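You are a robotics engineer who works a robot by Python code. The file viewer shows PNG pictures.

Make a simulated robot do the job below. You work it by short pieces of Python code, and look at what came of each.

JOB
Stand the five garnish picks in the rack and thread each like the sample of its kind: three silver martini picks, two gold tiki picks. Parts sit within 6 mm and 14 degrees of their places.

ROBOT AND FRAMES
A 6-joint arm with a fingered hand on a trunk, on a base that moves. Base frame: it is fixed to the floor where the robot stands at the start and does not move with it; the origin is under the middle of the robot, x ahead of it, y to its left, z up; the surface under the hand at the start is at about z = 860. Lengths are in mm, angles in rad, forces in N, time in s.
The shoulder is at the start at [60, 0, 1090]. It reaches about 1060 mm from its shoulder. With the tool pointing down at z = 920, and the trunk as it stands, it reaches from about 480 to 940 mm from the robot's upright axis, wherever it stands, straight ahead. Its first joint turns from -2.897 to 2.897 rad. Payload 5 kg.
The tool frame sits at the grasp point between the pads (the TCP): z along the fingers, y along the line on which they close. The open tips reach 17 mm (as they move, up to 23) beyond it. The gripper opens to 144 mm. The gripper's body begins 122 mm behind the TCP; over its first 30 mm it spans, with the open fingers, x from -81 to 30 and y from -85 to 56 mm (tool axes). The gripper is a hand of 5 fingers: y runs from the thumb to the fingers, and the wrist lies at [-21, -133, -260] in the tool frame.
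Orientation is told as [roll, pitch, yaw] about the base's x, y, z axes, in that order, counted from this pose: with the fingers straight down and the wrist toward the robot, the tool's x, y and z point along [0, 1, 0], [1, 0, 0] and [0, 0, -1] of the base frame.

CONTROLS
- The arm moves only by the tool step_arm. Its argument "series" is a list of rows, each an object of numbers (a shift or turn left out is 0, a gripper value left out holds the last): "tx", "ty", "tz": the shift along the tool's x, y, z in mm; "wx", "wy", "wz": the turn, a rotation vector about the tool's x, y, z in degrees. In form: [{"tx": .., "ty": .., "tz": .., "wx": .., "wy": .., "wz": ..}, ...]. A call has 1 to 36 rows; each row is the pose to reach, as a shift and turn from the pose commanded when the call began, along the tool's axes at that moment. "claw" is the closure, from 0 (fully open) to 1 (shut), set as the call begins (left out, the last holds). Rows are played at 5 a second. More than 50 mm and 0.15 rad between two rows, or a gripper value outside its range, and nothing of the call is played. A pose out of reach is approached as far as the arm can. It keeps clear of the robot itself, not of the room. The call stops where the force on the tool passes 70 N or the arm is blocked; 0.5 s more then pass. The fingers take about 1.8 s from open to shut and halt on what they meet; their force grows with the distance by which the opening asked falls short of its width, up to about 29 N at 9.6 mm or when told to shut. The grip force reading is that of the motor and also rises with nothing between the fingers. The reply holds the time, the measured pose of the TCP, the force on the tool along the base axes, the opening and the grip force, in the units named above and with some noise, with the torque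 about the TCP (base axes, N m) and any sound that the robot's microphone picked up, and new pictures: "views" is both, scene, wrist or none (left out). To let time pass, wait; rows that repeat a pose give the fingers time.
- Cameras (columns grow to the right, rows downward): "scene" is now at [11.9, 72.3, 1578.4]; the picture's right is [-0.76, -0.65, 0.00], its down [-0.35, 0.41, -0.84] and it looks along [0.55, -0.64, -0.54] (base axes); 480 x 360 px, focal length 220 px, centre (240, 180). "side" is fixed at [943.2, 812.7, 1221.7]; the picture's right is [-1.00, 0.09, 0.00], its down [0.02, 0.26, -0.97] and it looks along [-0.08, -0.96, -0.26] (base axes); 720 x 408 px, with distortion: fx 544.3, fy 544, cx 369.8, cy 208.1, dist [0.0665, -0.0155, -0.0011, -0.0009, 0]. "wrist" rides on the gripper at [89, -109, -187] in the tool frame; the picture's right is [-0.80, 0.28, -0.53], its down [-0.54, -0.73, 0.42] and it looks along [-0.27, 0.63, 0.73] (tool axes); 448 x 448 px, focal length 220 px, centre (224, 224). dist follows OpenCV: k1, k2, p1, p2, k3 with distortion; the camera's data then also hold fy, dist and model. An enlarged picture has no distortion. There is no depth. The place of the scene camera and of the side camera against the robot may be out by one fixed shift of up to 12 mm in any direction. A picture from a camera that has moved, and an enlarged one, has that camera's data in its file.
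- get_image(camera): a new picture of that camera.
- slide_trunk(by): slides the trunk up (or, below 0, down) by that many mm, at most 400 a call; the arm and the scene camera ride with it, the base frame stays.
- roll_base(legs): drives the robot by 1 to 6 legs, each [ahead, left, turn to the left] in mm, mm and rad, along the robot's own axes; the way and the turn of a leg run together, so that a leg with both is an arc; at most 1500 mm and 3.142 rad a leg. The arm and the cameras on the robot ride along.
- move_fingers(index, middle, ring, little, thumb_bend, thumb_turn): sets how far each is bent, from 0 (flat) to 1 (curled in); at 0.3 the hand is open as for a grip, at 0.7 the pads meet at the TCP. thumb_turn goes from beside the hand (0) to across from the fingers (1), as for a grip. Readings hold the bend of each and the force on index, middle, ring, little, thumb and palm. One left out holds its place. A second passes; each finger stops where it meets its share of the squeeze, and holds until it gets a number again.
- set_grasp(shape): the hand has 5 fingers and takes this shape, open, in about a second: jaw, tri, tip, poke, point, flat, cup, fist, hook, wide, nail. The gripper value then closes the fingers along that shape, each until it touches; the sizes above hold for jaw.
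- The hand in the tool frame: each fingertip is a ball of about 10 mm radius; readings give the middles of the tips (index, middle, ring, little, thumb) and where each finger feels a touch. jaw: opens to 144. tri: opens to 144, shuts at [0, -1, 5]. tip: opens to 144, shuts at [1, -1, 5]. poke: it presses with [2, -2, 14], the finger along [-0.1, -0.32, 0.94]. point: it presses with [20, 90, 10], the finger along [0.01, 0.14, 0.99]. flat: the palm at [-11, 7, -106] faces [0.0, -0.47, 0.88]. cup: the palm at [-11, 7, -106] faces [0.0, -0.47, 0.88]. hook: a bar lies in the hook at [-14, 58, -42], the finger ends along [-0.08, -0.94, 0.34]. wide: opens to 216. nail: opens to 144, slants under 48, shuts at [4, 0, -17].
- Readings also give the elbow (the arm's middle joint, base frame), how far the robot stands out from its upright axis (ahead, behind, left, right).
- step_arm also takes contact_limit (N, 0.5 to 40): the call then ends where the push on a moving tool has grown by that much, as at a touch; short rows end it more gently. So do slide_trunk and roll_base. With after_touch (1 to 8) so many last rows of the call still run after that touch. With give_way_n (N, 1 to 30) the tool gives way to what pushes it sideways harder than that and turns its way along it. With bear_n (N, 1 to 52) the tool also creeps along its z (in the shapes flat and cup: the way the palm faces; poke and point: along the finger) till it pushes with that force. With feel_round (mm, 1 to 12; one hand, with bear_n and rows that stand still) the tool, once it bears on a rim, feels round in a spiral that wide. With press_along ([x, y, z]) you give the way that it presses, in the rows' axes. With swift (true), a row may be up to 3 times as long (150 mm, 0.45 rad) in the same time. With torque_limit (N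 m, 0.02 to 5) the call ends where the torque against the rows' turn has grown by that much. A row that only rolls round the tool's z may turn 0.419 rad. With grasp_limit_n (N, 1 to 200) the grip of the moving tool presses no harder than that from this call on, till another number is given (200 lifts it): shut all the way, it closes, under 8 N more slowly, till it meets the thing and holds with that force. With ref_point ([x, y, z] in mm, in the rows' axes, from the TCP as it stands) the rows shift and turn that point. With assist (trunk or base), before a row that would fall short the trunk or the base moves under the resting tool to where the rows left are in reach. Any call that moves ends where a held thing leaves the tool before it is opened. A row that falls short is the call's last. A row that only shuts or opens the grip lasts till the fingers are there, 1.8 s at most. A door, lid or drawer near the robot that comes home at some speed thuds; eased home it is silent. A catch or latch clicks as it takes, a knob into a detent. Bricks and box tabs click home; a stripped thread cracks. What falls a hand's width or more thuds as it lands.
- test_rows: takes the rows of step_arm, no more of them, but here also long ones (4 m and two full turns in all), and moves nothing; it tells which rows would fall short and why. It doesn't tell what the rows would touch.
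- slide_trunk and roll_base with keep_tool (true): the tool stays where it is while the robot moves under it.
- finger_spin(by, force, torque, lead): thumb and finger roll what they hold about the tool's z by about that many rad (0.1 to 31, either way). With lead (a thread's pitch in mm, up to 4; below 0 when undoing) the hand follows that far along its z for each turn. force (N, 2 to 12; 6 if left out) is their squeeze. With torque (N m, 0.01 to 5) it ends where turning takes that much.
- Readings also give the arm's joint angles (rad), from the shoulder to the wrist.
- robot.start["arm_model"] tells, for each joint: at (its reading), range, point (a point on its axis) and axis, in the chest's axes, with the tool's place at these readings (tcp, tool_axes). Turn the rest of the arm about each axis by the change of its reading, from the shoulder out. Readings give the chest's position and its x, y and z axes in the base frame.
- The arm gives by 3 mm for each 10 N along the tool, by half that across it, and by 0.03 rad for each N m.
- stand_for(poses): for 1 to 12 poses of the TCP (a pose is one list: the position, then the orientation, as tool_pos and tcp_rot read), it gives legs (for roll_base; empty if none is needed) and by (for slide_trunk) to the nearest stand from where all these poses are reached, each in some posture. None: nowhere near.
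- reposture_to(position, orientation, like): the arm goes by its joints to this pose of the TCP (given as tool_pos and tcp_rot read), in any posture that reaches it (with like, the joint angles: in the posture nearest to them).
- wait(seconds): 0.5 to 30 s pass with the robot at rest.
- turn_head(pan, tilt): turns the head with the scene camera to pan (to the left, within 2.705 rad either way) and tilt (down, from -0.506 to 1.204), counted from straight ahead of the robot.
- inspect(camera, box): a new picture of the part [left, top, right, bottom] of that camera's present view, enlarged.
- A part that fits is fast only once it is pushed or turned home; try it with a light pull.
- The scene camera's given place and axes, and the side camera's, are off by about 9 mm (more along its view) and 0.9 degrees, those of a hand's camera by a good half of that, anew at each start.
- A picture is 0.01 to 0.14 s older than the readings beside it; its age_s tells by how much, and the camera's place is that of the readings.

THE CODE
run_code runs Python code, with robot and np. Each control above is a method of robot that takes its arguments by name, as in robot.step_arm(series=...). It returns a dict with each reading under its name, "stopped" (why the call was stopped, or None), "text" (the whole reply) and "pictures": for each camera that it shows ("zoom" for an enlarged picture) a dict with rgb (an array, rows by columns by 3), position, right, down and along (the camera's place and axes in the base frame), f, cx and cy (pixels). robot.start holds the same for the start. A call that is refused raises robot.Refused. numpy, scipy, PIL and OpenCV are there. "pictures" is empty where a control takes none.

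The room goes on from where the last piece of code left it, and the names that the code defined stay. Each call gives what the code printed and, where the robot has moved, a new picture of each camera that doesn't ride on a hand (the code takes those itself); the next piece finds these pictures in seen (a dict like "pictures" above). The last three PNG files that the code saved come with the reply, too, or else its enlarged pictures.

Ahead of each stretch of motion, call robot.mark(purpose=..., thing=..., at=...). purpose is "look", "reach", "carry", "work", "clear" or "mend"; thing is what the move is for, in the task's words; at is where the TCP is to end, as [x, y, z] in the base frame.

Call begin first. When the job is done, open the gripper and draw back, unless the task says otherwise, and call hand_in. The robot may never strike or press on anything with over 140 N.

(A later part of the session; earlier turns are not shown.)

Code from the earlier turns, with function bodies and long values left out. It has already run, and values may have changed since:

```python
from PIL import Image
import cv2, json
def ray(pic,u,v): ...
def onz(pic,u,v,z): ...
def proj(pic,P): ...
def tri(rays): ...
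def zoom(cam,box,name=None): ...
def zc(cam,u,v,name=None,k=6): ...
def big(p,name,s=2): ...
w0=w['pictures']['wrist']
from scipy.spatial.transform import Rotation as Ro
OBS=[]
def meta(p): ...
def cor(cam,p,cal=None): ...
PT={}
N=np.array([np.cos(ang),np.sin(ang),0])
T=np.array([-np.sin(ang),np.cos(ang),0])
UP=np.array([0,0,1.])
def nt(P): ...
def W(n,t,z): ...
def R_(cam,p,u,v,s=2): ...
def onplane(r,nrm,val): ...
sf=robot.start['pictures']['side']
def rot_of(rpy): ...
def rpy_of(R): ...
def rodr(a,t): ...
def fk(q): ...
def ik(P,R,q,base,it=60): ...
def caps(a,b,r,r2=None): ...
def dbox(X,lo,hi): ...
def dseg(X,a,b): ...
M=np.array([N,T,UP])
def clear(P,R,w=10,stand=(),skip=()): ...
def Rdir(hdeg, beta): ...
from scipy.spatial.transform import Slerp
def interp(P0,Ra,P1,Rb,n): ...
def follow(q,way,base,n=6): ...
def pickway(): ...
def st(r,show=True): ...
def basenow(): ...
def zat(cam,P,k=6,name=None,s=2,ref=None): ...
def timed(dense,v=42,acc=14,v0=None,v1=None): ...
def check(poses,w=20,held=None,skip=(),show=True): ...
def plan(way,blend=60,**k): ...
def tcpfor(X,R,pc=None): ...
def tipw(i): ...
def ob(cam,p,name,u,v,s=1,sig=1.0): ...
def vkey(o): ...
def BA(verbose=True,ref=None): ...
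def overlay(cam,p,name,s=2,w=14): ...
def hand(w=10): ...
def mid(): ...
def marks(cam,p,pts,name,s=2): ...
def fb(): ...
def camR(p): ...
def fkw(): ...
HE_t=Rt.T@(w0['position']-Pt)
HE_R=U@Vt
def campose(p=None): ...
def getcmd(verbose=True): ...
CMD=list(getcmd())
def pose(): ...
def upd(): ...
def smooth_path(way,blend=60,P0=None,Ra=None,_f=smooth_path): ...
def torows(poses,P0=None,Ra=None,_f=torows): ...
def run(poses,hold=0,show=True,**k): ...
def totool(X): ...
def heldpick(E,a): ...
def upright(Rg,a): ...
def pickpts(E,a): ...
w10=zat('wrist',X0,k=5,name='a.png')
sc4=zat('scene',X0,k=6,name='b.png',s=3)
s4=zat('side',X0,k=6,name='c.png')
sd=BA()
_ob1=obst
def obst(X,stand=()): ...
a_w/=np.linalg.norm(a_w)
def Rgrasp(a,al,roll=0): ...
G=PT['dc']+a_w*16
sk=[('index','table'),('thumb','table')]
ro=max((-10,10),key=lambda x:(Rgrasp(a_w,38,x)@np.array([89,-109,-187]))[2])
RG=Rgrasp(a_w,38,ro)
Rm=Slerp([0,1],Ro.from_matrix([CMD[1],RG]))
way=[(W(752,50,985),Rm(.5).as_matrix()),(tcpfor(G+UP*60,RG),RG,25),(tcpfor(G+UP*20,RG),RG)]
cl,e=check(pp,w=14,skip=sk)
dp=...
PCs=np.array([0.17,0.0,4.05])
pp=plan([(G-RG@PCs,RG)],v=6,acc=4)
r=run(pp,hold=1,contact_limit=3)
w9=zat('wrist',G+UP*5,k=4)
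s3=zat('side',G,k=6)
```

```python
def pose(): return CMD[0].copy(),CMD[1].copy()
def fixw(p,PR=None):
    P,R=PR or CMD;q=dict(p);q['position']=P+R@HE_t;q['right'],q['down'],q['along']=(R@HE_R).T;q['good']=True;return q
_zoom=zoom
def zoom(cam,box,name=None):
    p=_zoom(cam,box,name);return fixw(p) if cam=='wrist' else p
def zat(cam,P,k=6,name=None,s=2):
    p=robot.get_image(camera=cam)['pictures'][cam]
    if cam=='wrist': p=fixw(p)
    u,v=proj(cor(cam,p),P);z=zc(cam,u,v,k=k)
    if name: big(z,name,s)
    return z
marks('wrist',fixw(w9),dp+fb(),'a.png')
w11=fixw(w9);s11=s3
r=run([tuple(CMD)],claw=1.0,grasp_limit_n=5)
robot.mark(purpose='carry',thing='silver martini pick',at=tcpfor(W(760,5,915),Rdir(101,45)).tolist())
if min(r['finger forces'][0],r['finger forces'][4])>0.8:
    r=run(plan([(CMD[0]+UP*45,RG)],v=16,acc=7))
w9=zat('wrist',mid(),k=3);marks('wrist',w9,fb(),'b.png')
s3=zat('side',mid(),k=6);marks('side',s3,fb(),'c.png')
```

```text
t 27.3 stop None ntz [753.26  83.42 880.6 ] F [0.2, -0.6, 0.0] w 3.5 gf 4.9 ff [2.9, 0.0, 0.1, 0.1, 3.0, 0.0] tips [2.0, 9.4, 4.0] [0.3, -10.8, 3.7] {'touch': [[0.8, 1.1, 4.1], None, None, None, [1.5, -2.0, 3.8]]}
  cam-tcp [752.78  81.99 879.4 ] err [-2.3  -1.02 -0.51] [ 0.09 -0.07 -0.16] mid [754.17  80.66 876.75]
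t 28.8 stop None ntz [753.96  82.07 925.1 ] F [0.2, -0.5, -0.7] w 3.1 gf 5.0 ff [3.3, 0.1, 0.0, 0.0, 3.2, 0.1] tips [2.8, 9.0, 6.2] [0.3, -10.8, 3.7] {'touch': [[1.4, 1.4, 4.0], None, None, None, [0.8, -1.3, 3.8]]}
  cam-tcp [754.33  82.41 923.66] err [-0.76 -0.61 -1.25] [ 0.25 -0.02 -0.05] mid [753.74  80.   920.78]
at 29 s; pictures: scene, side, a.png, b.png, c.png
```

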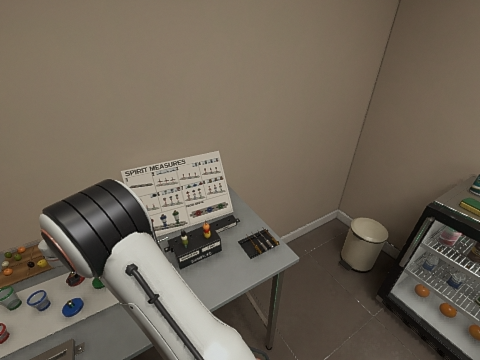

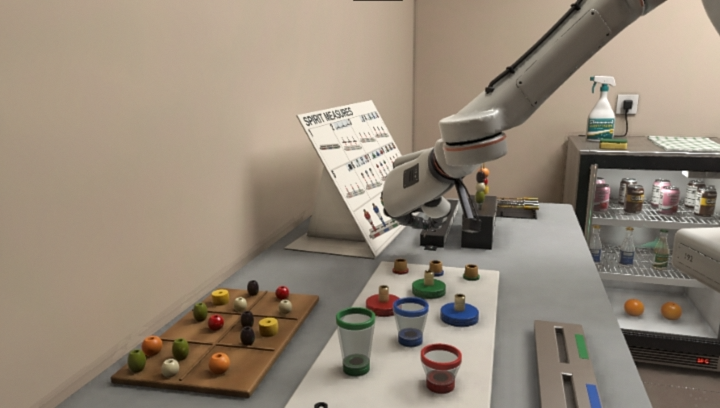

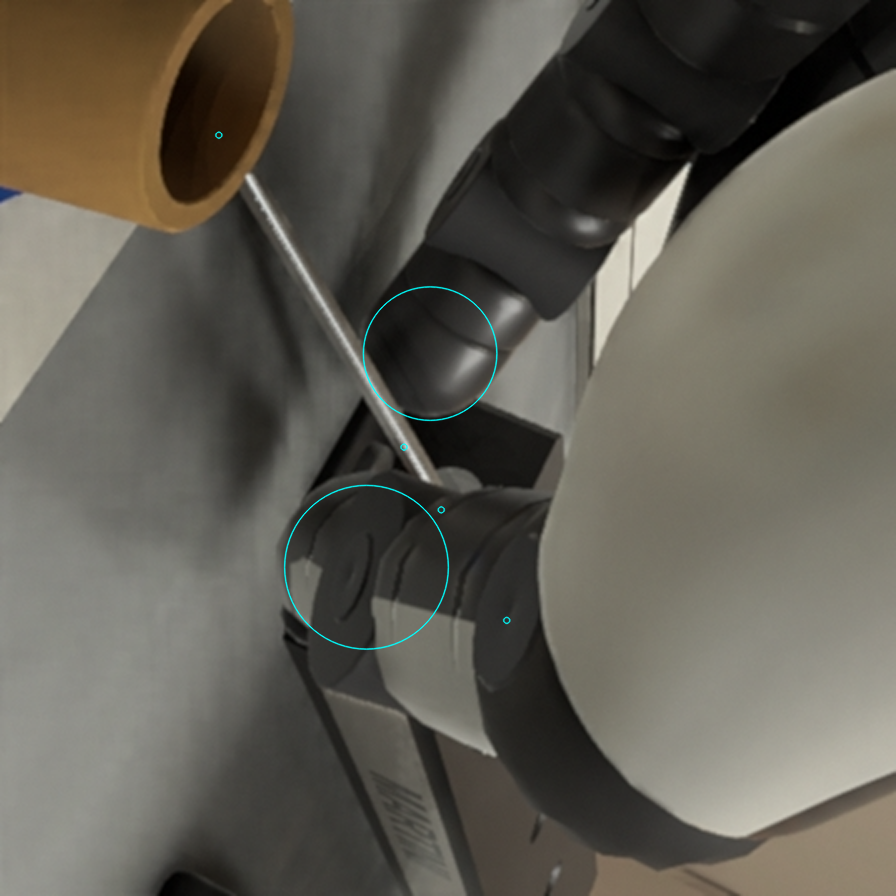

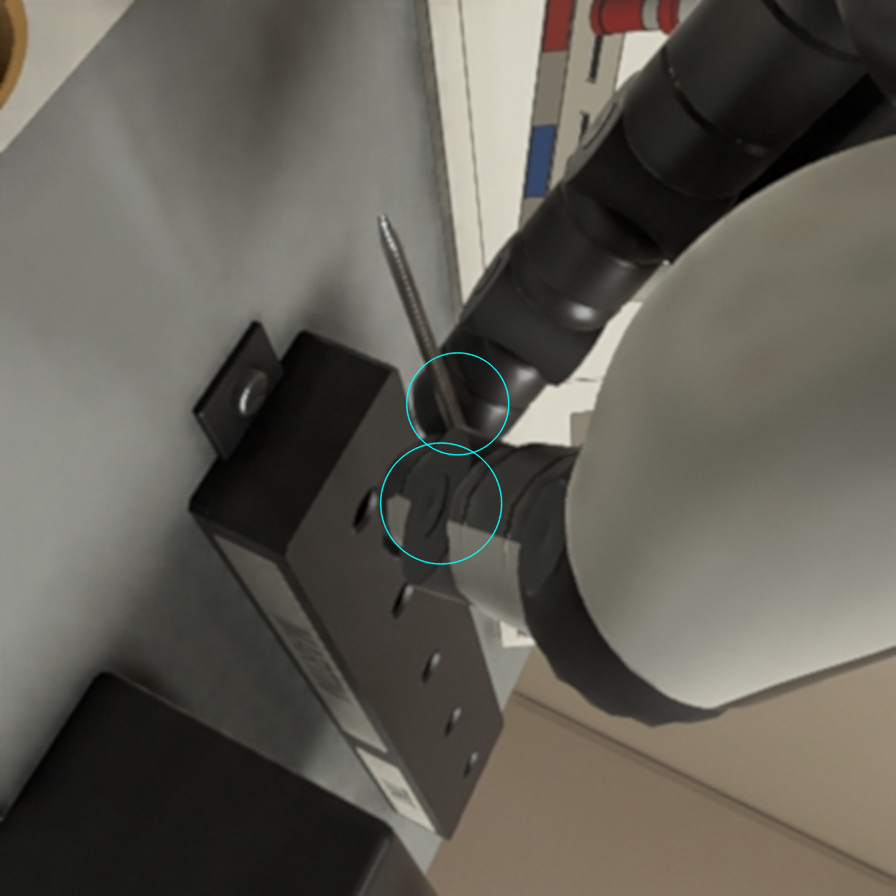

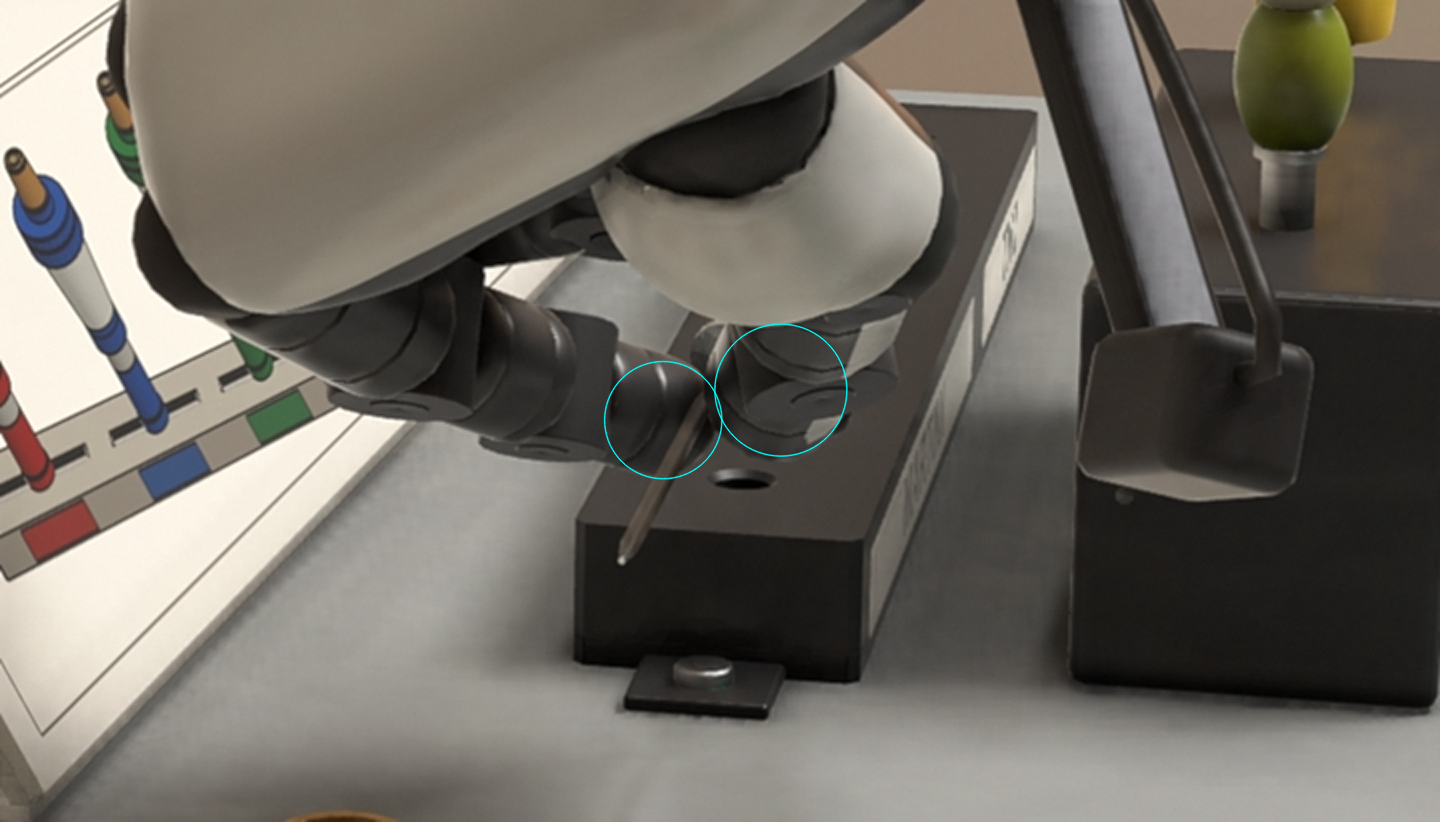

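```python
def plane(cam,p,a,b,s=2):
    o,d1=R_(cam,p,*a,s);_,d2=R_(cam,p,*b,s);n=np.cross(d1,d2);n/=np.linalg.norm(n);return n,n@o
Tp,e=tri([R_('wrist',w9,383,216),R_('side',s3,622,562)]);print(totool(Tp),e)
n1,_=plane('wrist',w9,(383,216),(462,428));n2,_=plane('side',s3,(622,562),(700,400));a_=np.cross(n1,n2);a_/=np.linalg.norm(a_);print(np.degrees(np.arccos(n1@n2)))
a_t=CMD[1].T@a_;a_t*=np.sign(a_t[0]);print(a_t,totool(Tp)-a_t*62)
wz=zat('wrist',mid(),k=6);im=wz['rgb'].astype(float);Image.fromarray(np.clip((im/255)**.55*255,0,255).astype('uint8')).resize((896,896),Image.BICUBIC).save('a.png')
im=s3['rgb'][110:300,260:460].astype(float);Image.fromarray(np.clip((im/255)**.55*255,0,255).astype('uint8')).resize((1000,950),Image.BICUBIC).save('b.png')
sc3=zat('scene',mid(),k=6);marks('scene',sc3,fb(),'c.png',3)
```

```text
[ 42.74   1.65 -40.44] [0.22811263663080913, 0.22811263663093753]
20.96538908532145
[ 0.7  -0.   -0.72] [-0.55  1.83  3.94]
at 29 s; pictures: a.png, b.png, c.png
```

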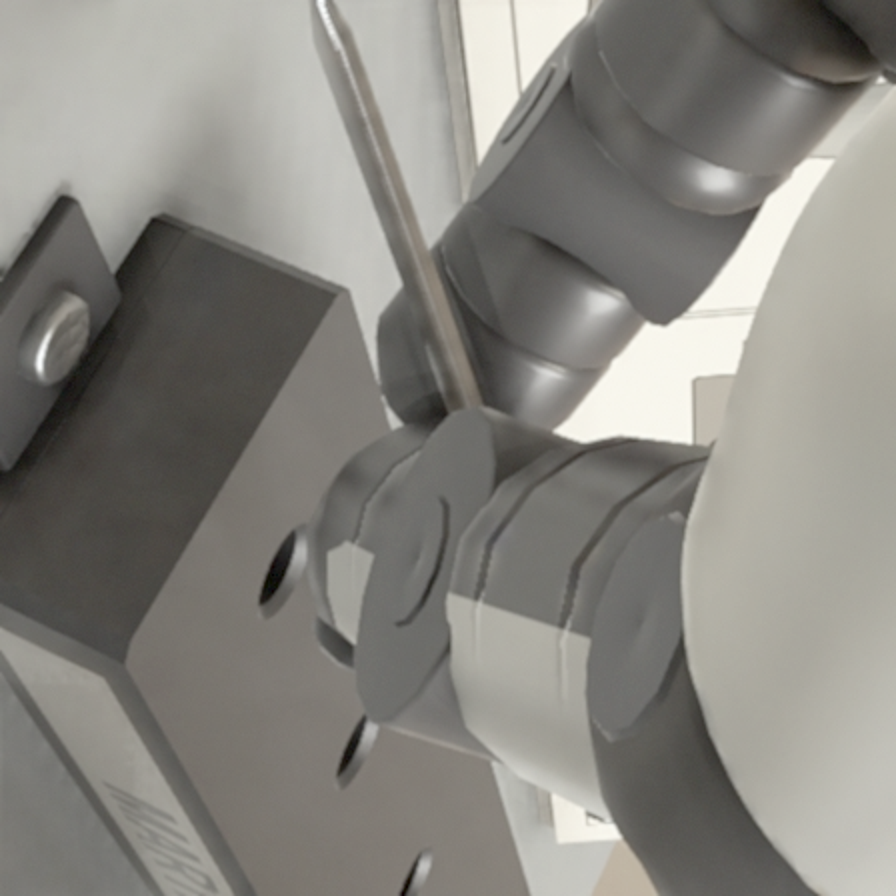

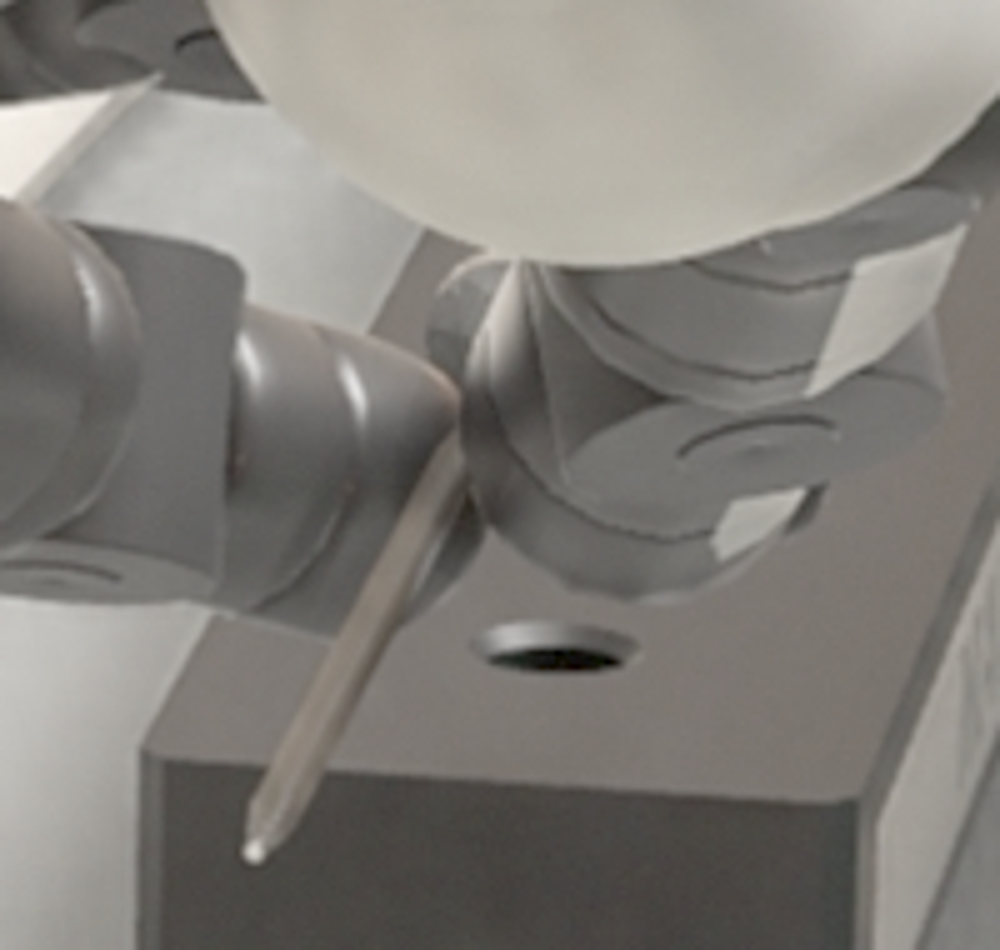

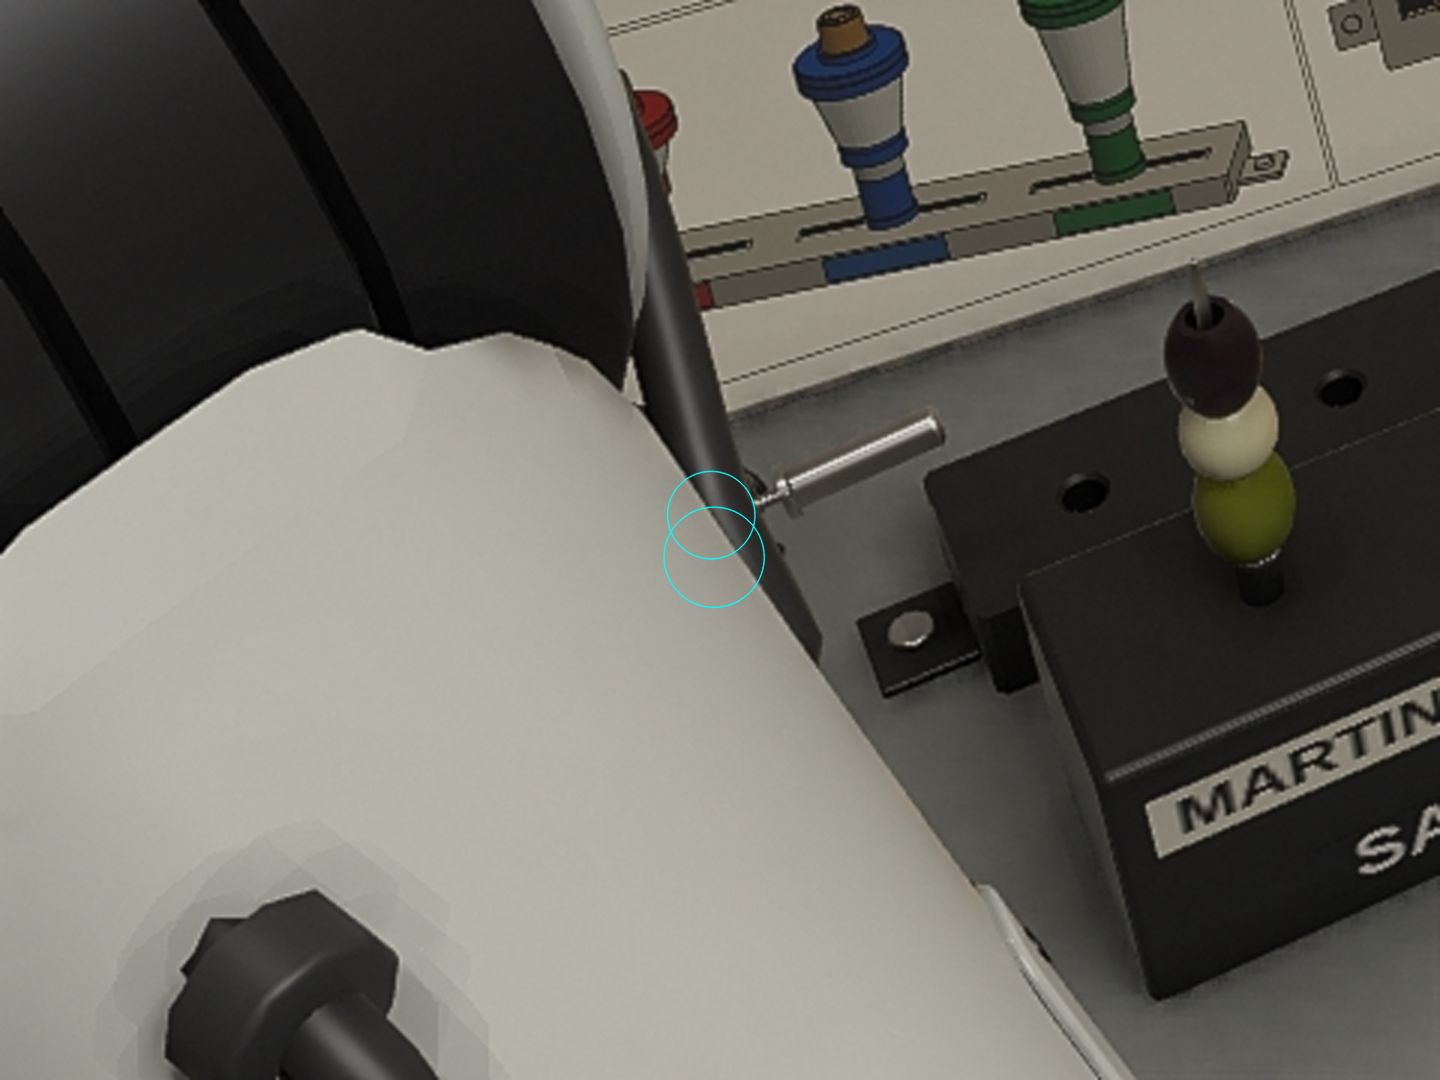

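```python
Ep,e=tri([R_('scene',sc3,935,424,3),(Tp,a_)]);print(totool(Ep),e,np.linalg.norm(Ep-Tp))
Et=totool(Ep);a_t=totool(Tp)-Et;a_t/=np.linalg.norm(a_t);HELD=heldpick(Et,a_t);print(a_t)
HP=[W(759.85,5.02-59.98*k,885.2) for k in range(5)]
RP=upright(Rdir(100,45),a_t)
Rm=Slerp([0,1],Ro.from_matrix([CMD[1],RP]))
way=[(W(757,45,968),Rm(.5).as_matrix()),(HP[0]+UP*24-RP@Et,RP,14),(HP[0]+UP*10-RP@Et,RP)]
pp=plan(way,v=44,acc=20,v1=12);cl,e=check(pp,w=3,held=HELD)
print(clear(HP[0]-UP*16-RP@Et,RP,w=14)[:3])
```

```text
[-33.29   1.46  38.57] [0.8981071862350768, 0.8981071862350418] 109.65009841628373
[ 0.69  0.   -0.72]
rows 16 ikerr 0.0 sv 73 dj 0.33 clear [(23.3, 'thumb', 'st', 15), (25.4, 'thumb', 'st', 14)] held [(8.2, 'rack', 15), (14.5, 'rack', 14), (22.5, 'rack', 13)] q [ 0.8   0.57  1.74  0.86  1.23 -1.47]
[(11.6, 'thumb', 'st'), (15.9, 'thumb', 'block'), (20.9, 'thumb', 'rack')]
at 29 s; pictures: none, as the robot has not moved
```

```python
r=run(pp)
def look_rack(k,E,a):
    global w9,sc3,s3
    pts=pickpts(E,a)+[HP[k]]
    w9=zat('wrist',HP[k]+UP*58,k=3);marks('wrist',w9,pts+fb(),'a.png')
    sc3=zat('scene',HP[k]+UP*55,k=6);marks('scene',sc3,pts,'b.png',3)
    s3=zat('side',HP[k]+UP*62,k=5);marks('side',s3,pts,'c.png')
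look_rack(0,Et,a_t)
```

```text
t 33.0 stop None ntz [759.93   1.19 945.7 ] F [0.7, -0.5, 0.3] w 3.0 gf 5.2 ff [3.1, 0.0, 0.1, 0.0, 3.1, 0.1] tips [2.8, 9.0, 6.2] [0.3, -10.8, 3.7] {'touch': [[1.1, 1.1, 4.0], None, None, None, [0.4, -0.8, 4.5]]}
  cam-tcp [758.68   1.75 946.34] err [-0.12 -0.28  0.27] [ 0.03  0.23 -0.14] mid [757.6    6.54 943.57]
at 33 s; pictures: scene, side, a.png, b.png, c.png
```

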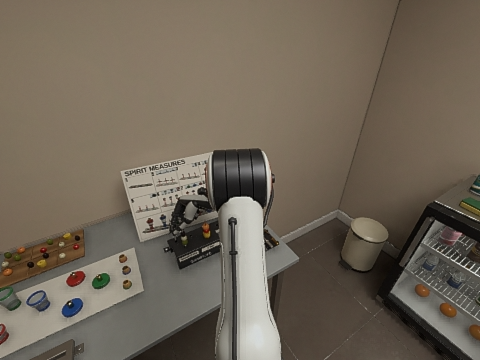

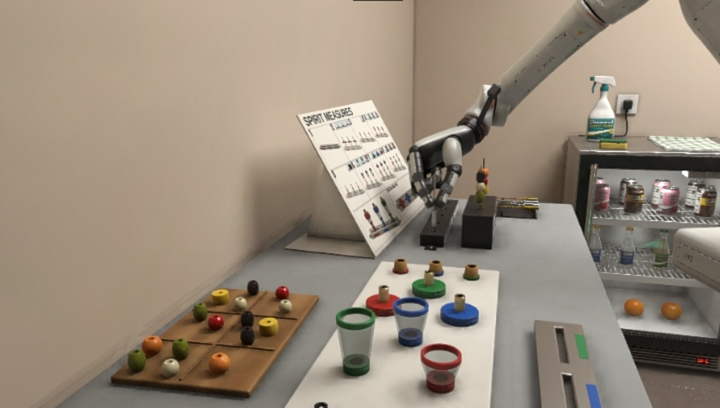

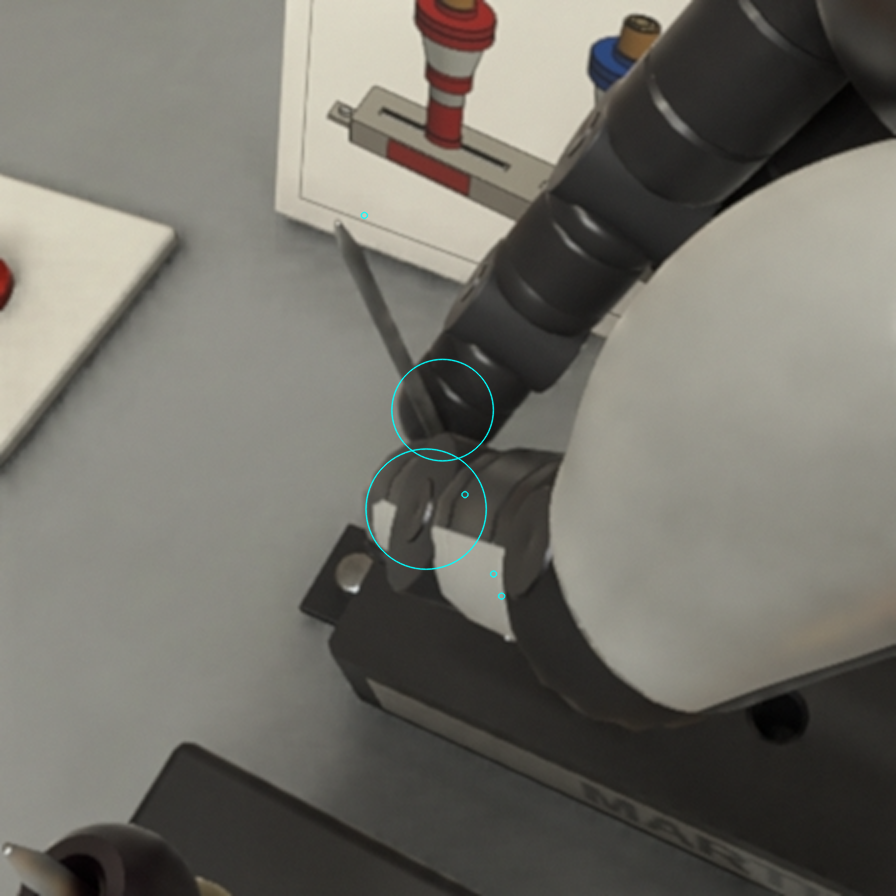

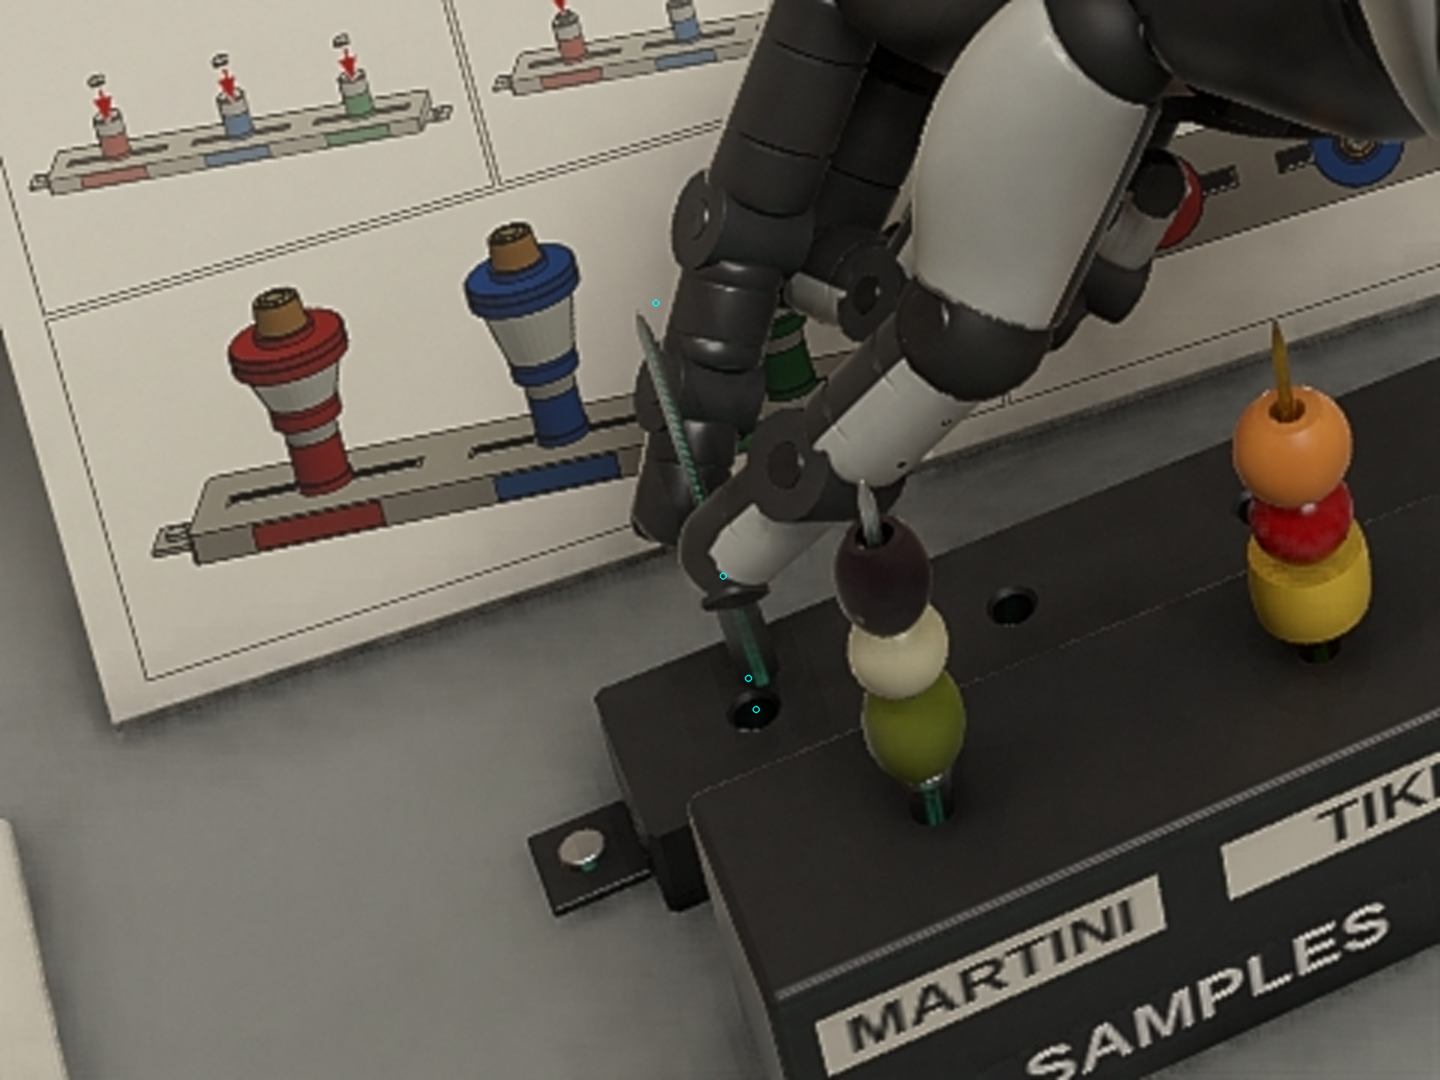

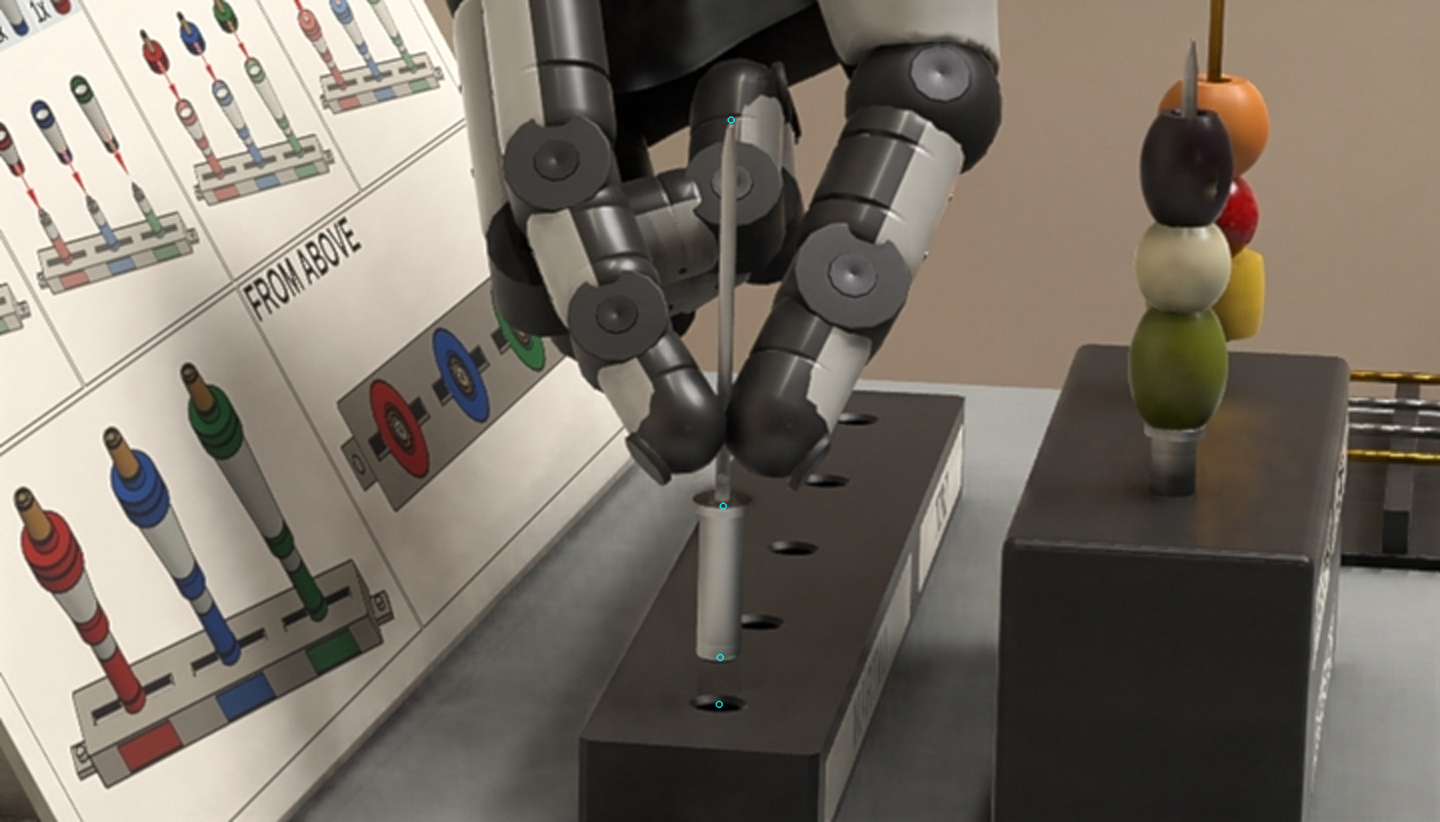

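```python
def crop(p,u,v,hw,name,s=8,g=.5):
    im=p['rgb'].astype(float);im=np.clip((im/255)**g*255,0,255).astype('uint8')
    u0,v0=int(u-hw),int(v-hw);Mx=np.array([[s,0,-u0*s+(s-1)/2],[0,s,-v0*s+(s-1)/2]],float)
    Image.fromarray(cv2.warpAffine(im,Mx,(2*hw*s,2*hw*s),flags=cv2.INTER_CUBIC)).save(name);return u0,v0,s
c1=crop(sc3,250,218,40,'a.png',s=10,g=.45);print(c1)
Tp,e=tri([R_('wrist',w9,338,222),R_('scene',sc3,640,313,3),R_('side',s3,731,124)]);print(nt(Tp),e,totool(Tp))
n1,d1=plane('wrist',w9,(338,222),(432,432));n2,d2=plane('side',s3,(731,124),(718,652));a_=np.cross(n1,n2);a_/=np.linalg.norm(a_)*np.sign(a_[2]);print(nt(a_),np.degrees(np.arccos(n1@n2)))
print(nt(Tp-a_*111))
```

```text
(210, 178, 10)
[ 758.69    8.64 1006.21] [0.7918298501189629, 0.16290422135997668, 0.6456093447270165] [ 46.4    1.14 -38.81]
[-0.01  0.05  1.  ] 131.3871081225857
[759.84   3.57 895.33]
at 33 s; pictures: a.png
```

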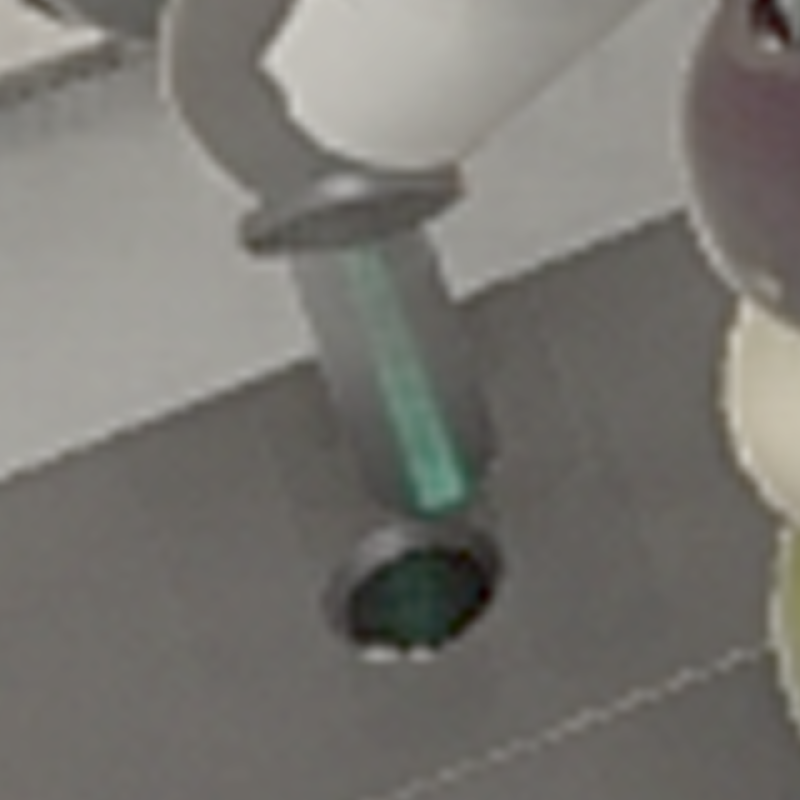

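```python
def cuv(c,u,v): return (c[0]+(u+.5)/c[2]-.5,c[1]+(v+.5)/c[2]-.5,1)
Ep,e=tri([R_('scene',sc3,*cuv(c1,427,460)),R_('side',s3,718,652)]);print(nt(Ep),e)
Hm,e=tri([R_('scene',sc3,*cuv(c1,414,590)),R_('side',s3,718,704)]);print(nt(Hm),e,nt(Ep-Hm))
Ew=Ep-(Hm-HP[0])*[1,1,0];Ew=(Ew*2+Tp-a_*111)/3;Ew[2]=Ep[2]
Et=totool(Ew);a_t=totool(Tp)-Et;a_t/=np.linalg.norm(a_t);print(Et,a_t);HELD=heldpick(Et,a_t)
RP=upright(CMD[1],a_t)
pp=plan([(HP[0]+UP*4-RP@Et,RP,2),(HP[0]-UP*14-RP@Et,RP)],v=4.5,acc=4)
check(pp,w=3)
robot.mark(purpose='carry',thing='silver martini pick',at=pp[-1][0].tolist())
r=run(pp,contact_limit=2.5)
look_rack(0,Et,a_t)
```

```text
[760.46   2.63 895.42] [0.12107646104559514, 0.12107646104556921]
[759.83   5.48 885.18] [0.15958083049074906, 0.1595808304905425] [ 0.63 -2.85 10.24]
[-34.88   1.46  36.73] [ 0.73 -0.   -0.68]
rows 9 ikerr 0.0 sv 114 dj 0.01 clear [(12.3, 'thumb', 'st', 8), (13.2, 'thumb', 'st', 7)] held [] q [ 0.81  0.64  1.72  0.88  1.26 -1.52]
t 35.2 stop None ntz [757.47   2.44 922.5 ] F [0.7, 0.0, 0.2] w 3.1 gf 4.8 ff [3.8, 0.0, 0.0, 0.0, 3.6, 0.0] tips [1.5, 9.2, 5.3] [0.5, -11.1, 4.3] {'touch': [[0.2, 0.4, 5.5], None, None, None, [1.9, -1.3, 3.5]]}
  cam-tcp [758.32   1.6  924.39] err [-0.79 -0.08  2.64] [ 0.25  0.25 -0.03] mid [757.93   5.77 919.22]
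at 35 s; pictures: scene, side, a.png, b.png, c.png
```

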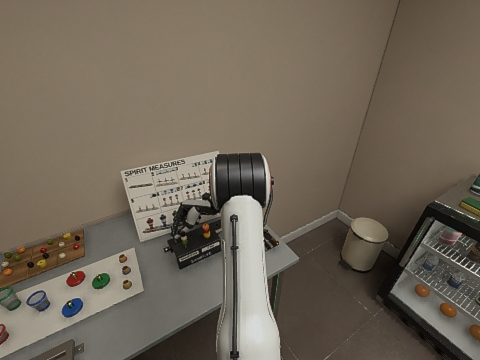

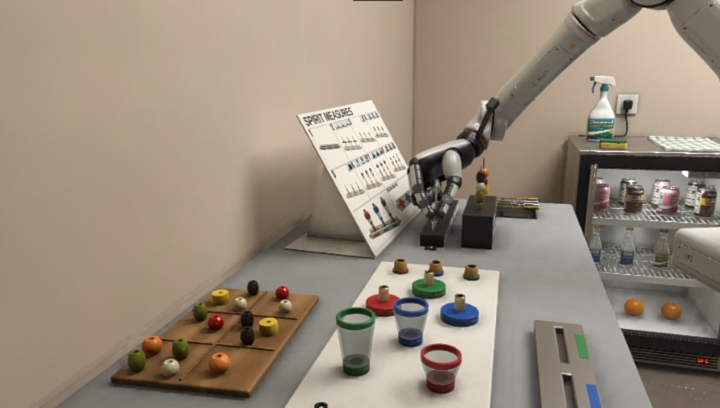

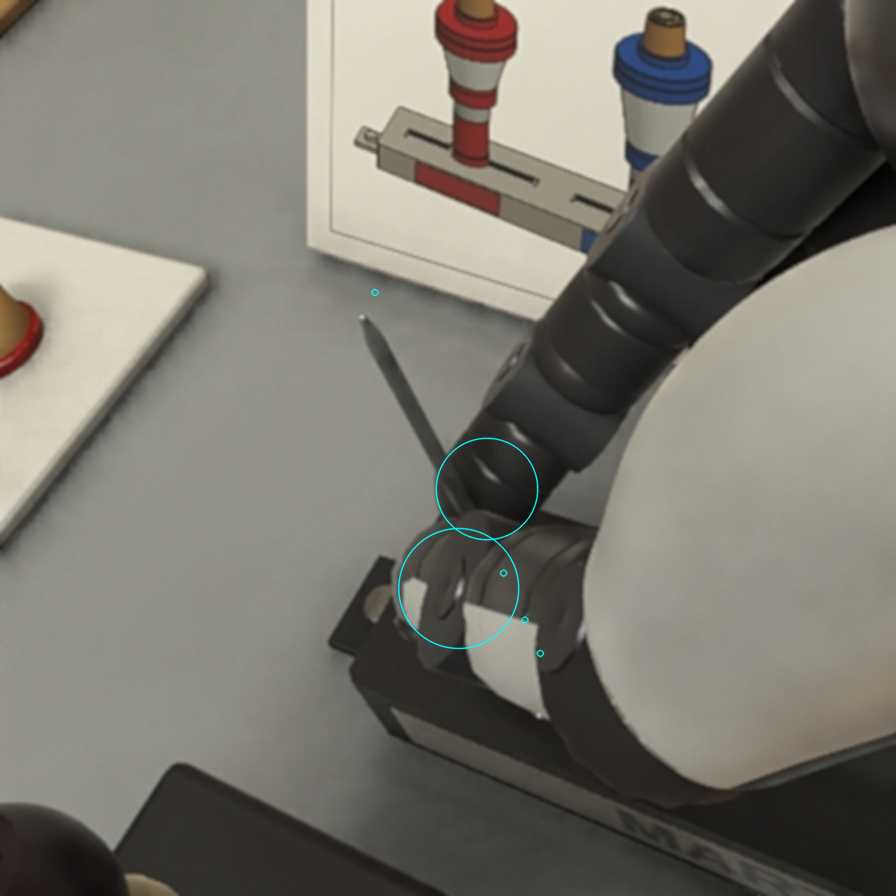

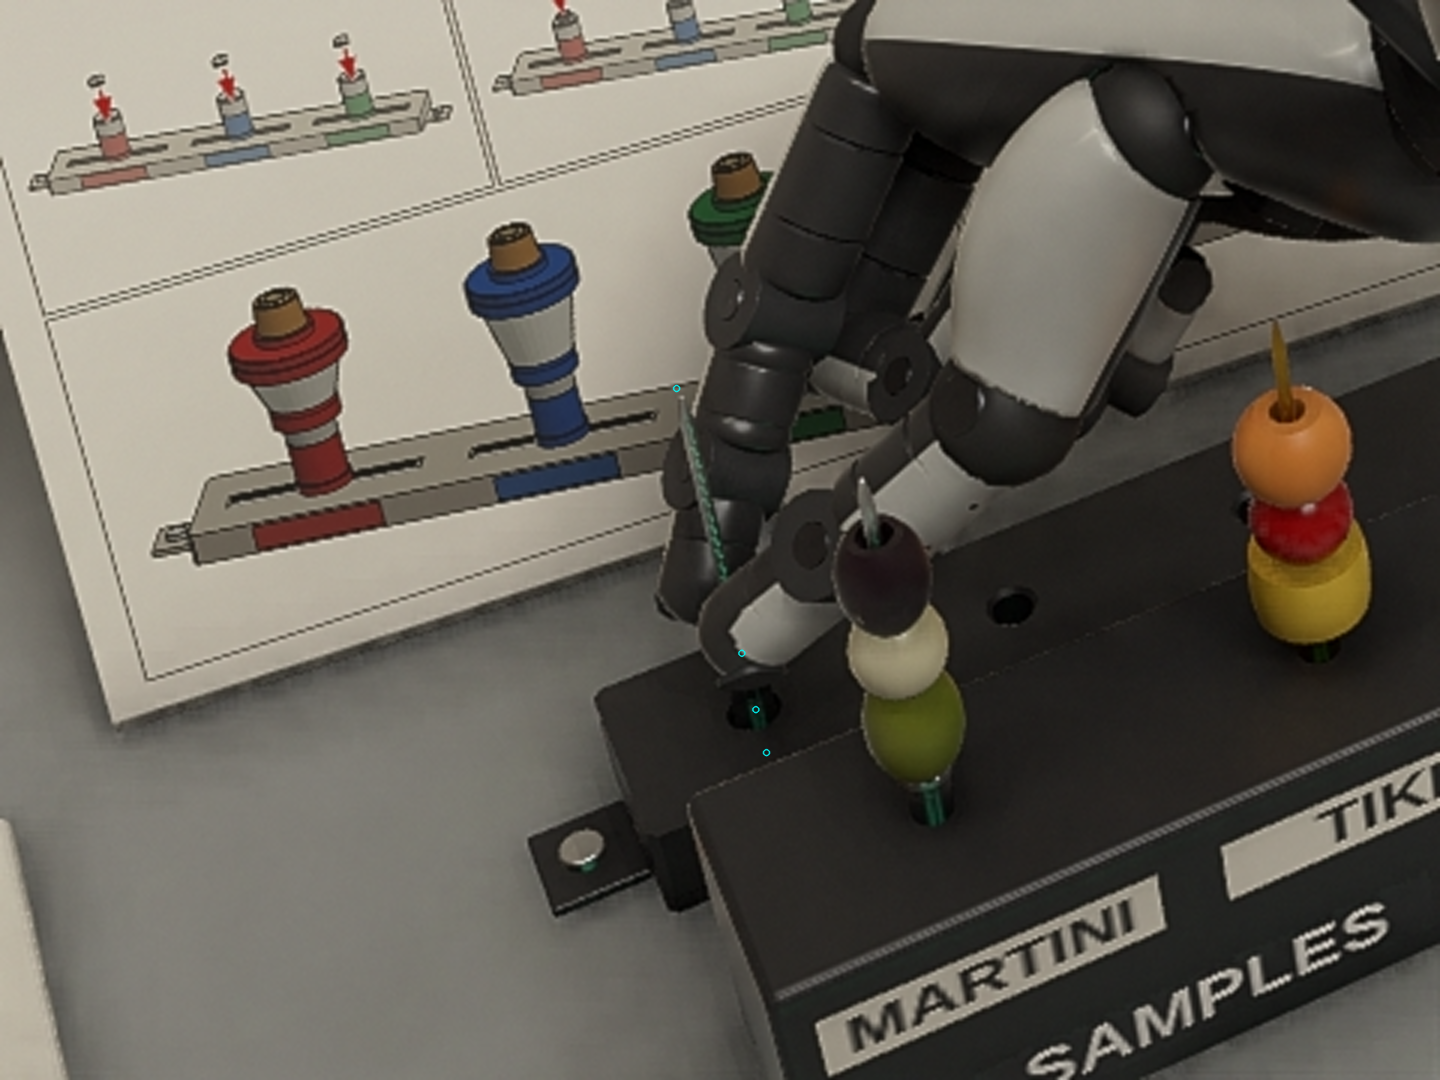

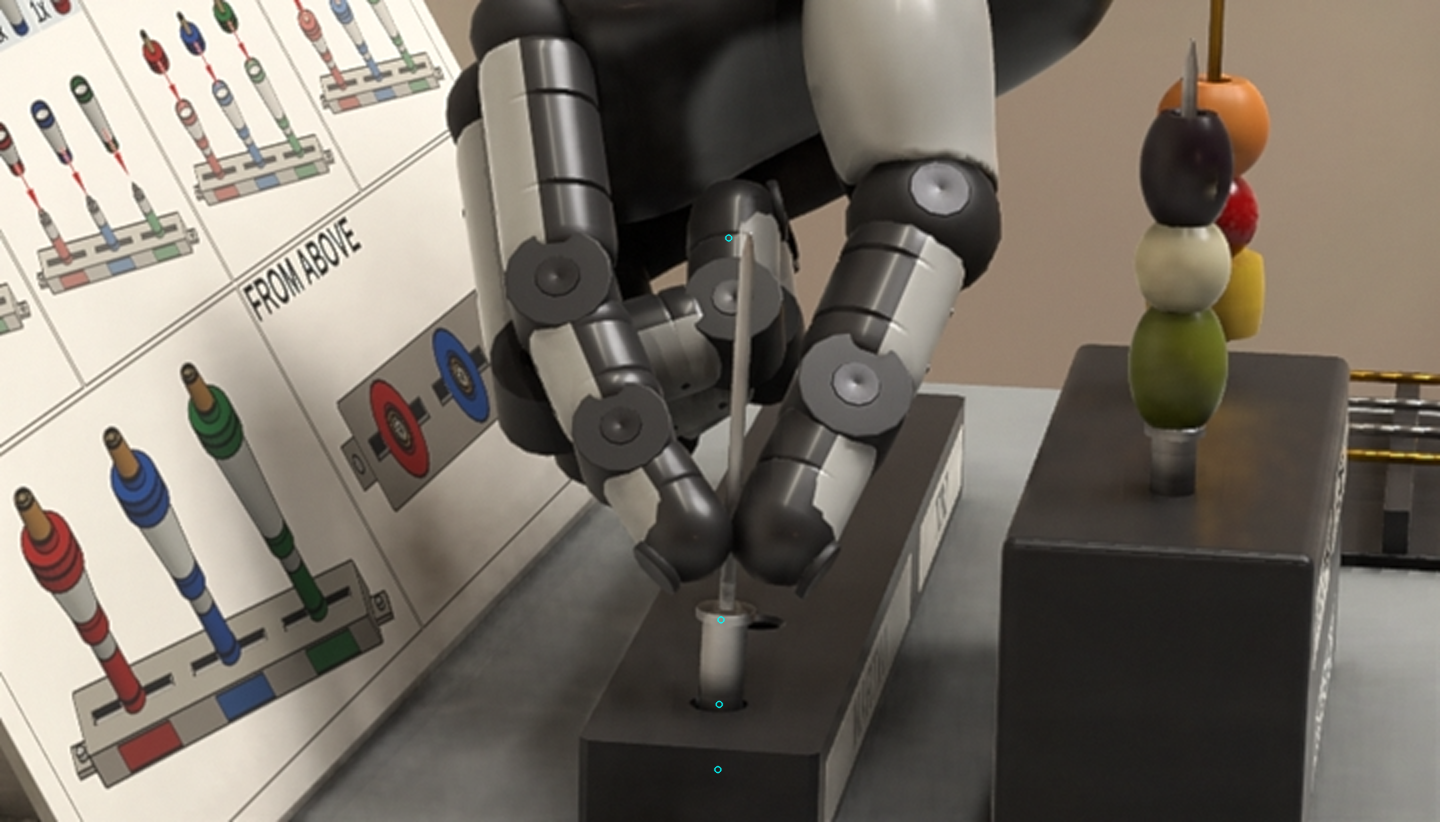

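```python
r=run(plan([(CMD[0]-UP*5+N*1.0,CMD[1])],v=4,acc=4),contact_limit=2)
robot.mark(purpose='clear',thing='silver martini pick',at=(CMD[0]+UP*60-T*40).tolist())
r=run([tuple(CMD)],claw=0.91)
s3=zat('side',HP[0]+UP*50,k=5);marks('side',s3,[HP[0],HP[0]+UP*14,HP[0]+UP*93],'c.png')
sc3=zat('scene',HP[0]+UP*55,k=6);marks('scene',sc3,[HP[0],HP[0]+UP*14,HP[0]+UP*93],'b.png',2)
```

```text
t 36.1 stop None ntz [759.81   0.93 916.7 ] F [0.0, 0.1, 1.1] w 1.3 gf 5.3 ff [3.3, 0.0, 0.0, 0.0, 3.5, 0.0] tips [1.5, 9.2, 5.3] [0.5, -11.1, 4.3] {'touch': [[1.6, 0.8, 4.8], None, None, None, [2.0, -1.1, 5.6]]}
  cam-tcp [758.74   1.21 918.5 ] err [-1.37 -0.47  1.74] [ 0.33  0.29 -0.13] mid [758.93   5.77 914.22]
t 37.6 stop None ntz [759.93   1.19 916.7 ] F [0.0, 0.4, -0.6] w 13.8 gf 0.1 ff [0.1, 0.0, 0.1, 0.0, 0.1, 0.0] tips [1.5, 15.8, 6.0] [-0.1, -17.1, 4.8] {}
  cam-tcp [758.87   1.43 918.49] err [-1.23 -0.25  1.74] [ 0.32  0.28 -0.12] mid [759.49   6.12 913.6 ]
at 38 s; pictures: scene, side, c.png, b.png
```

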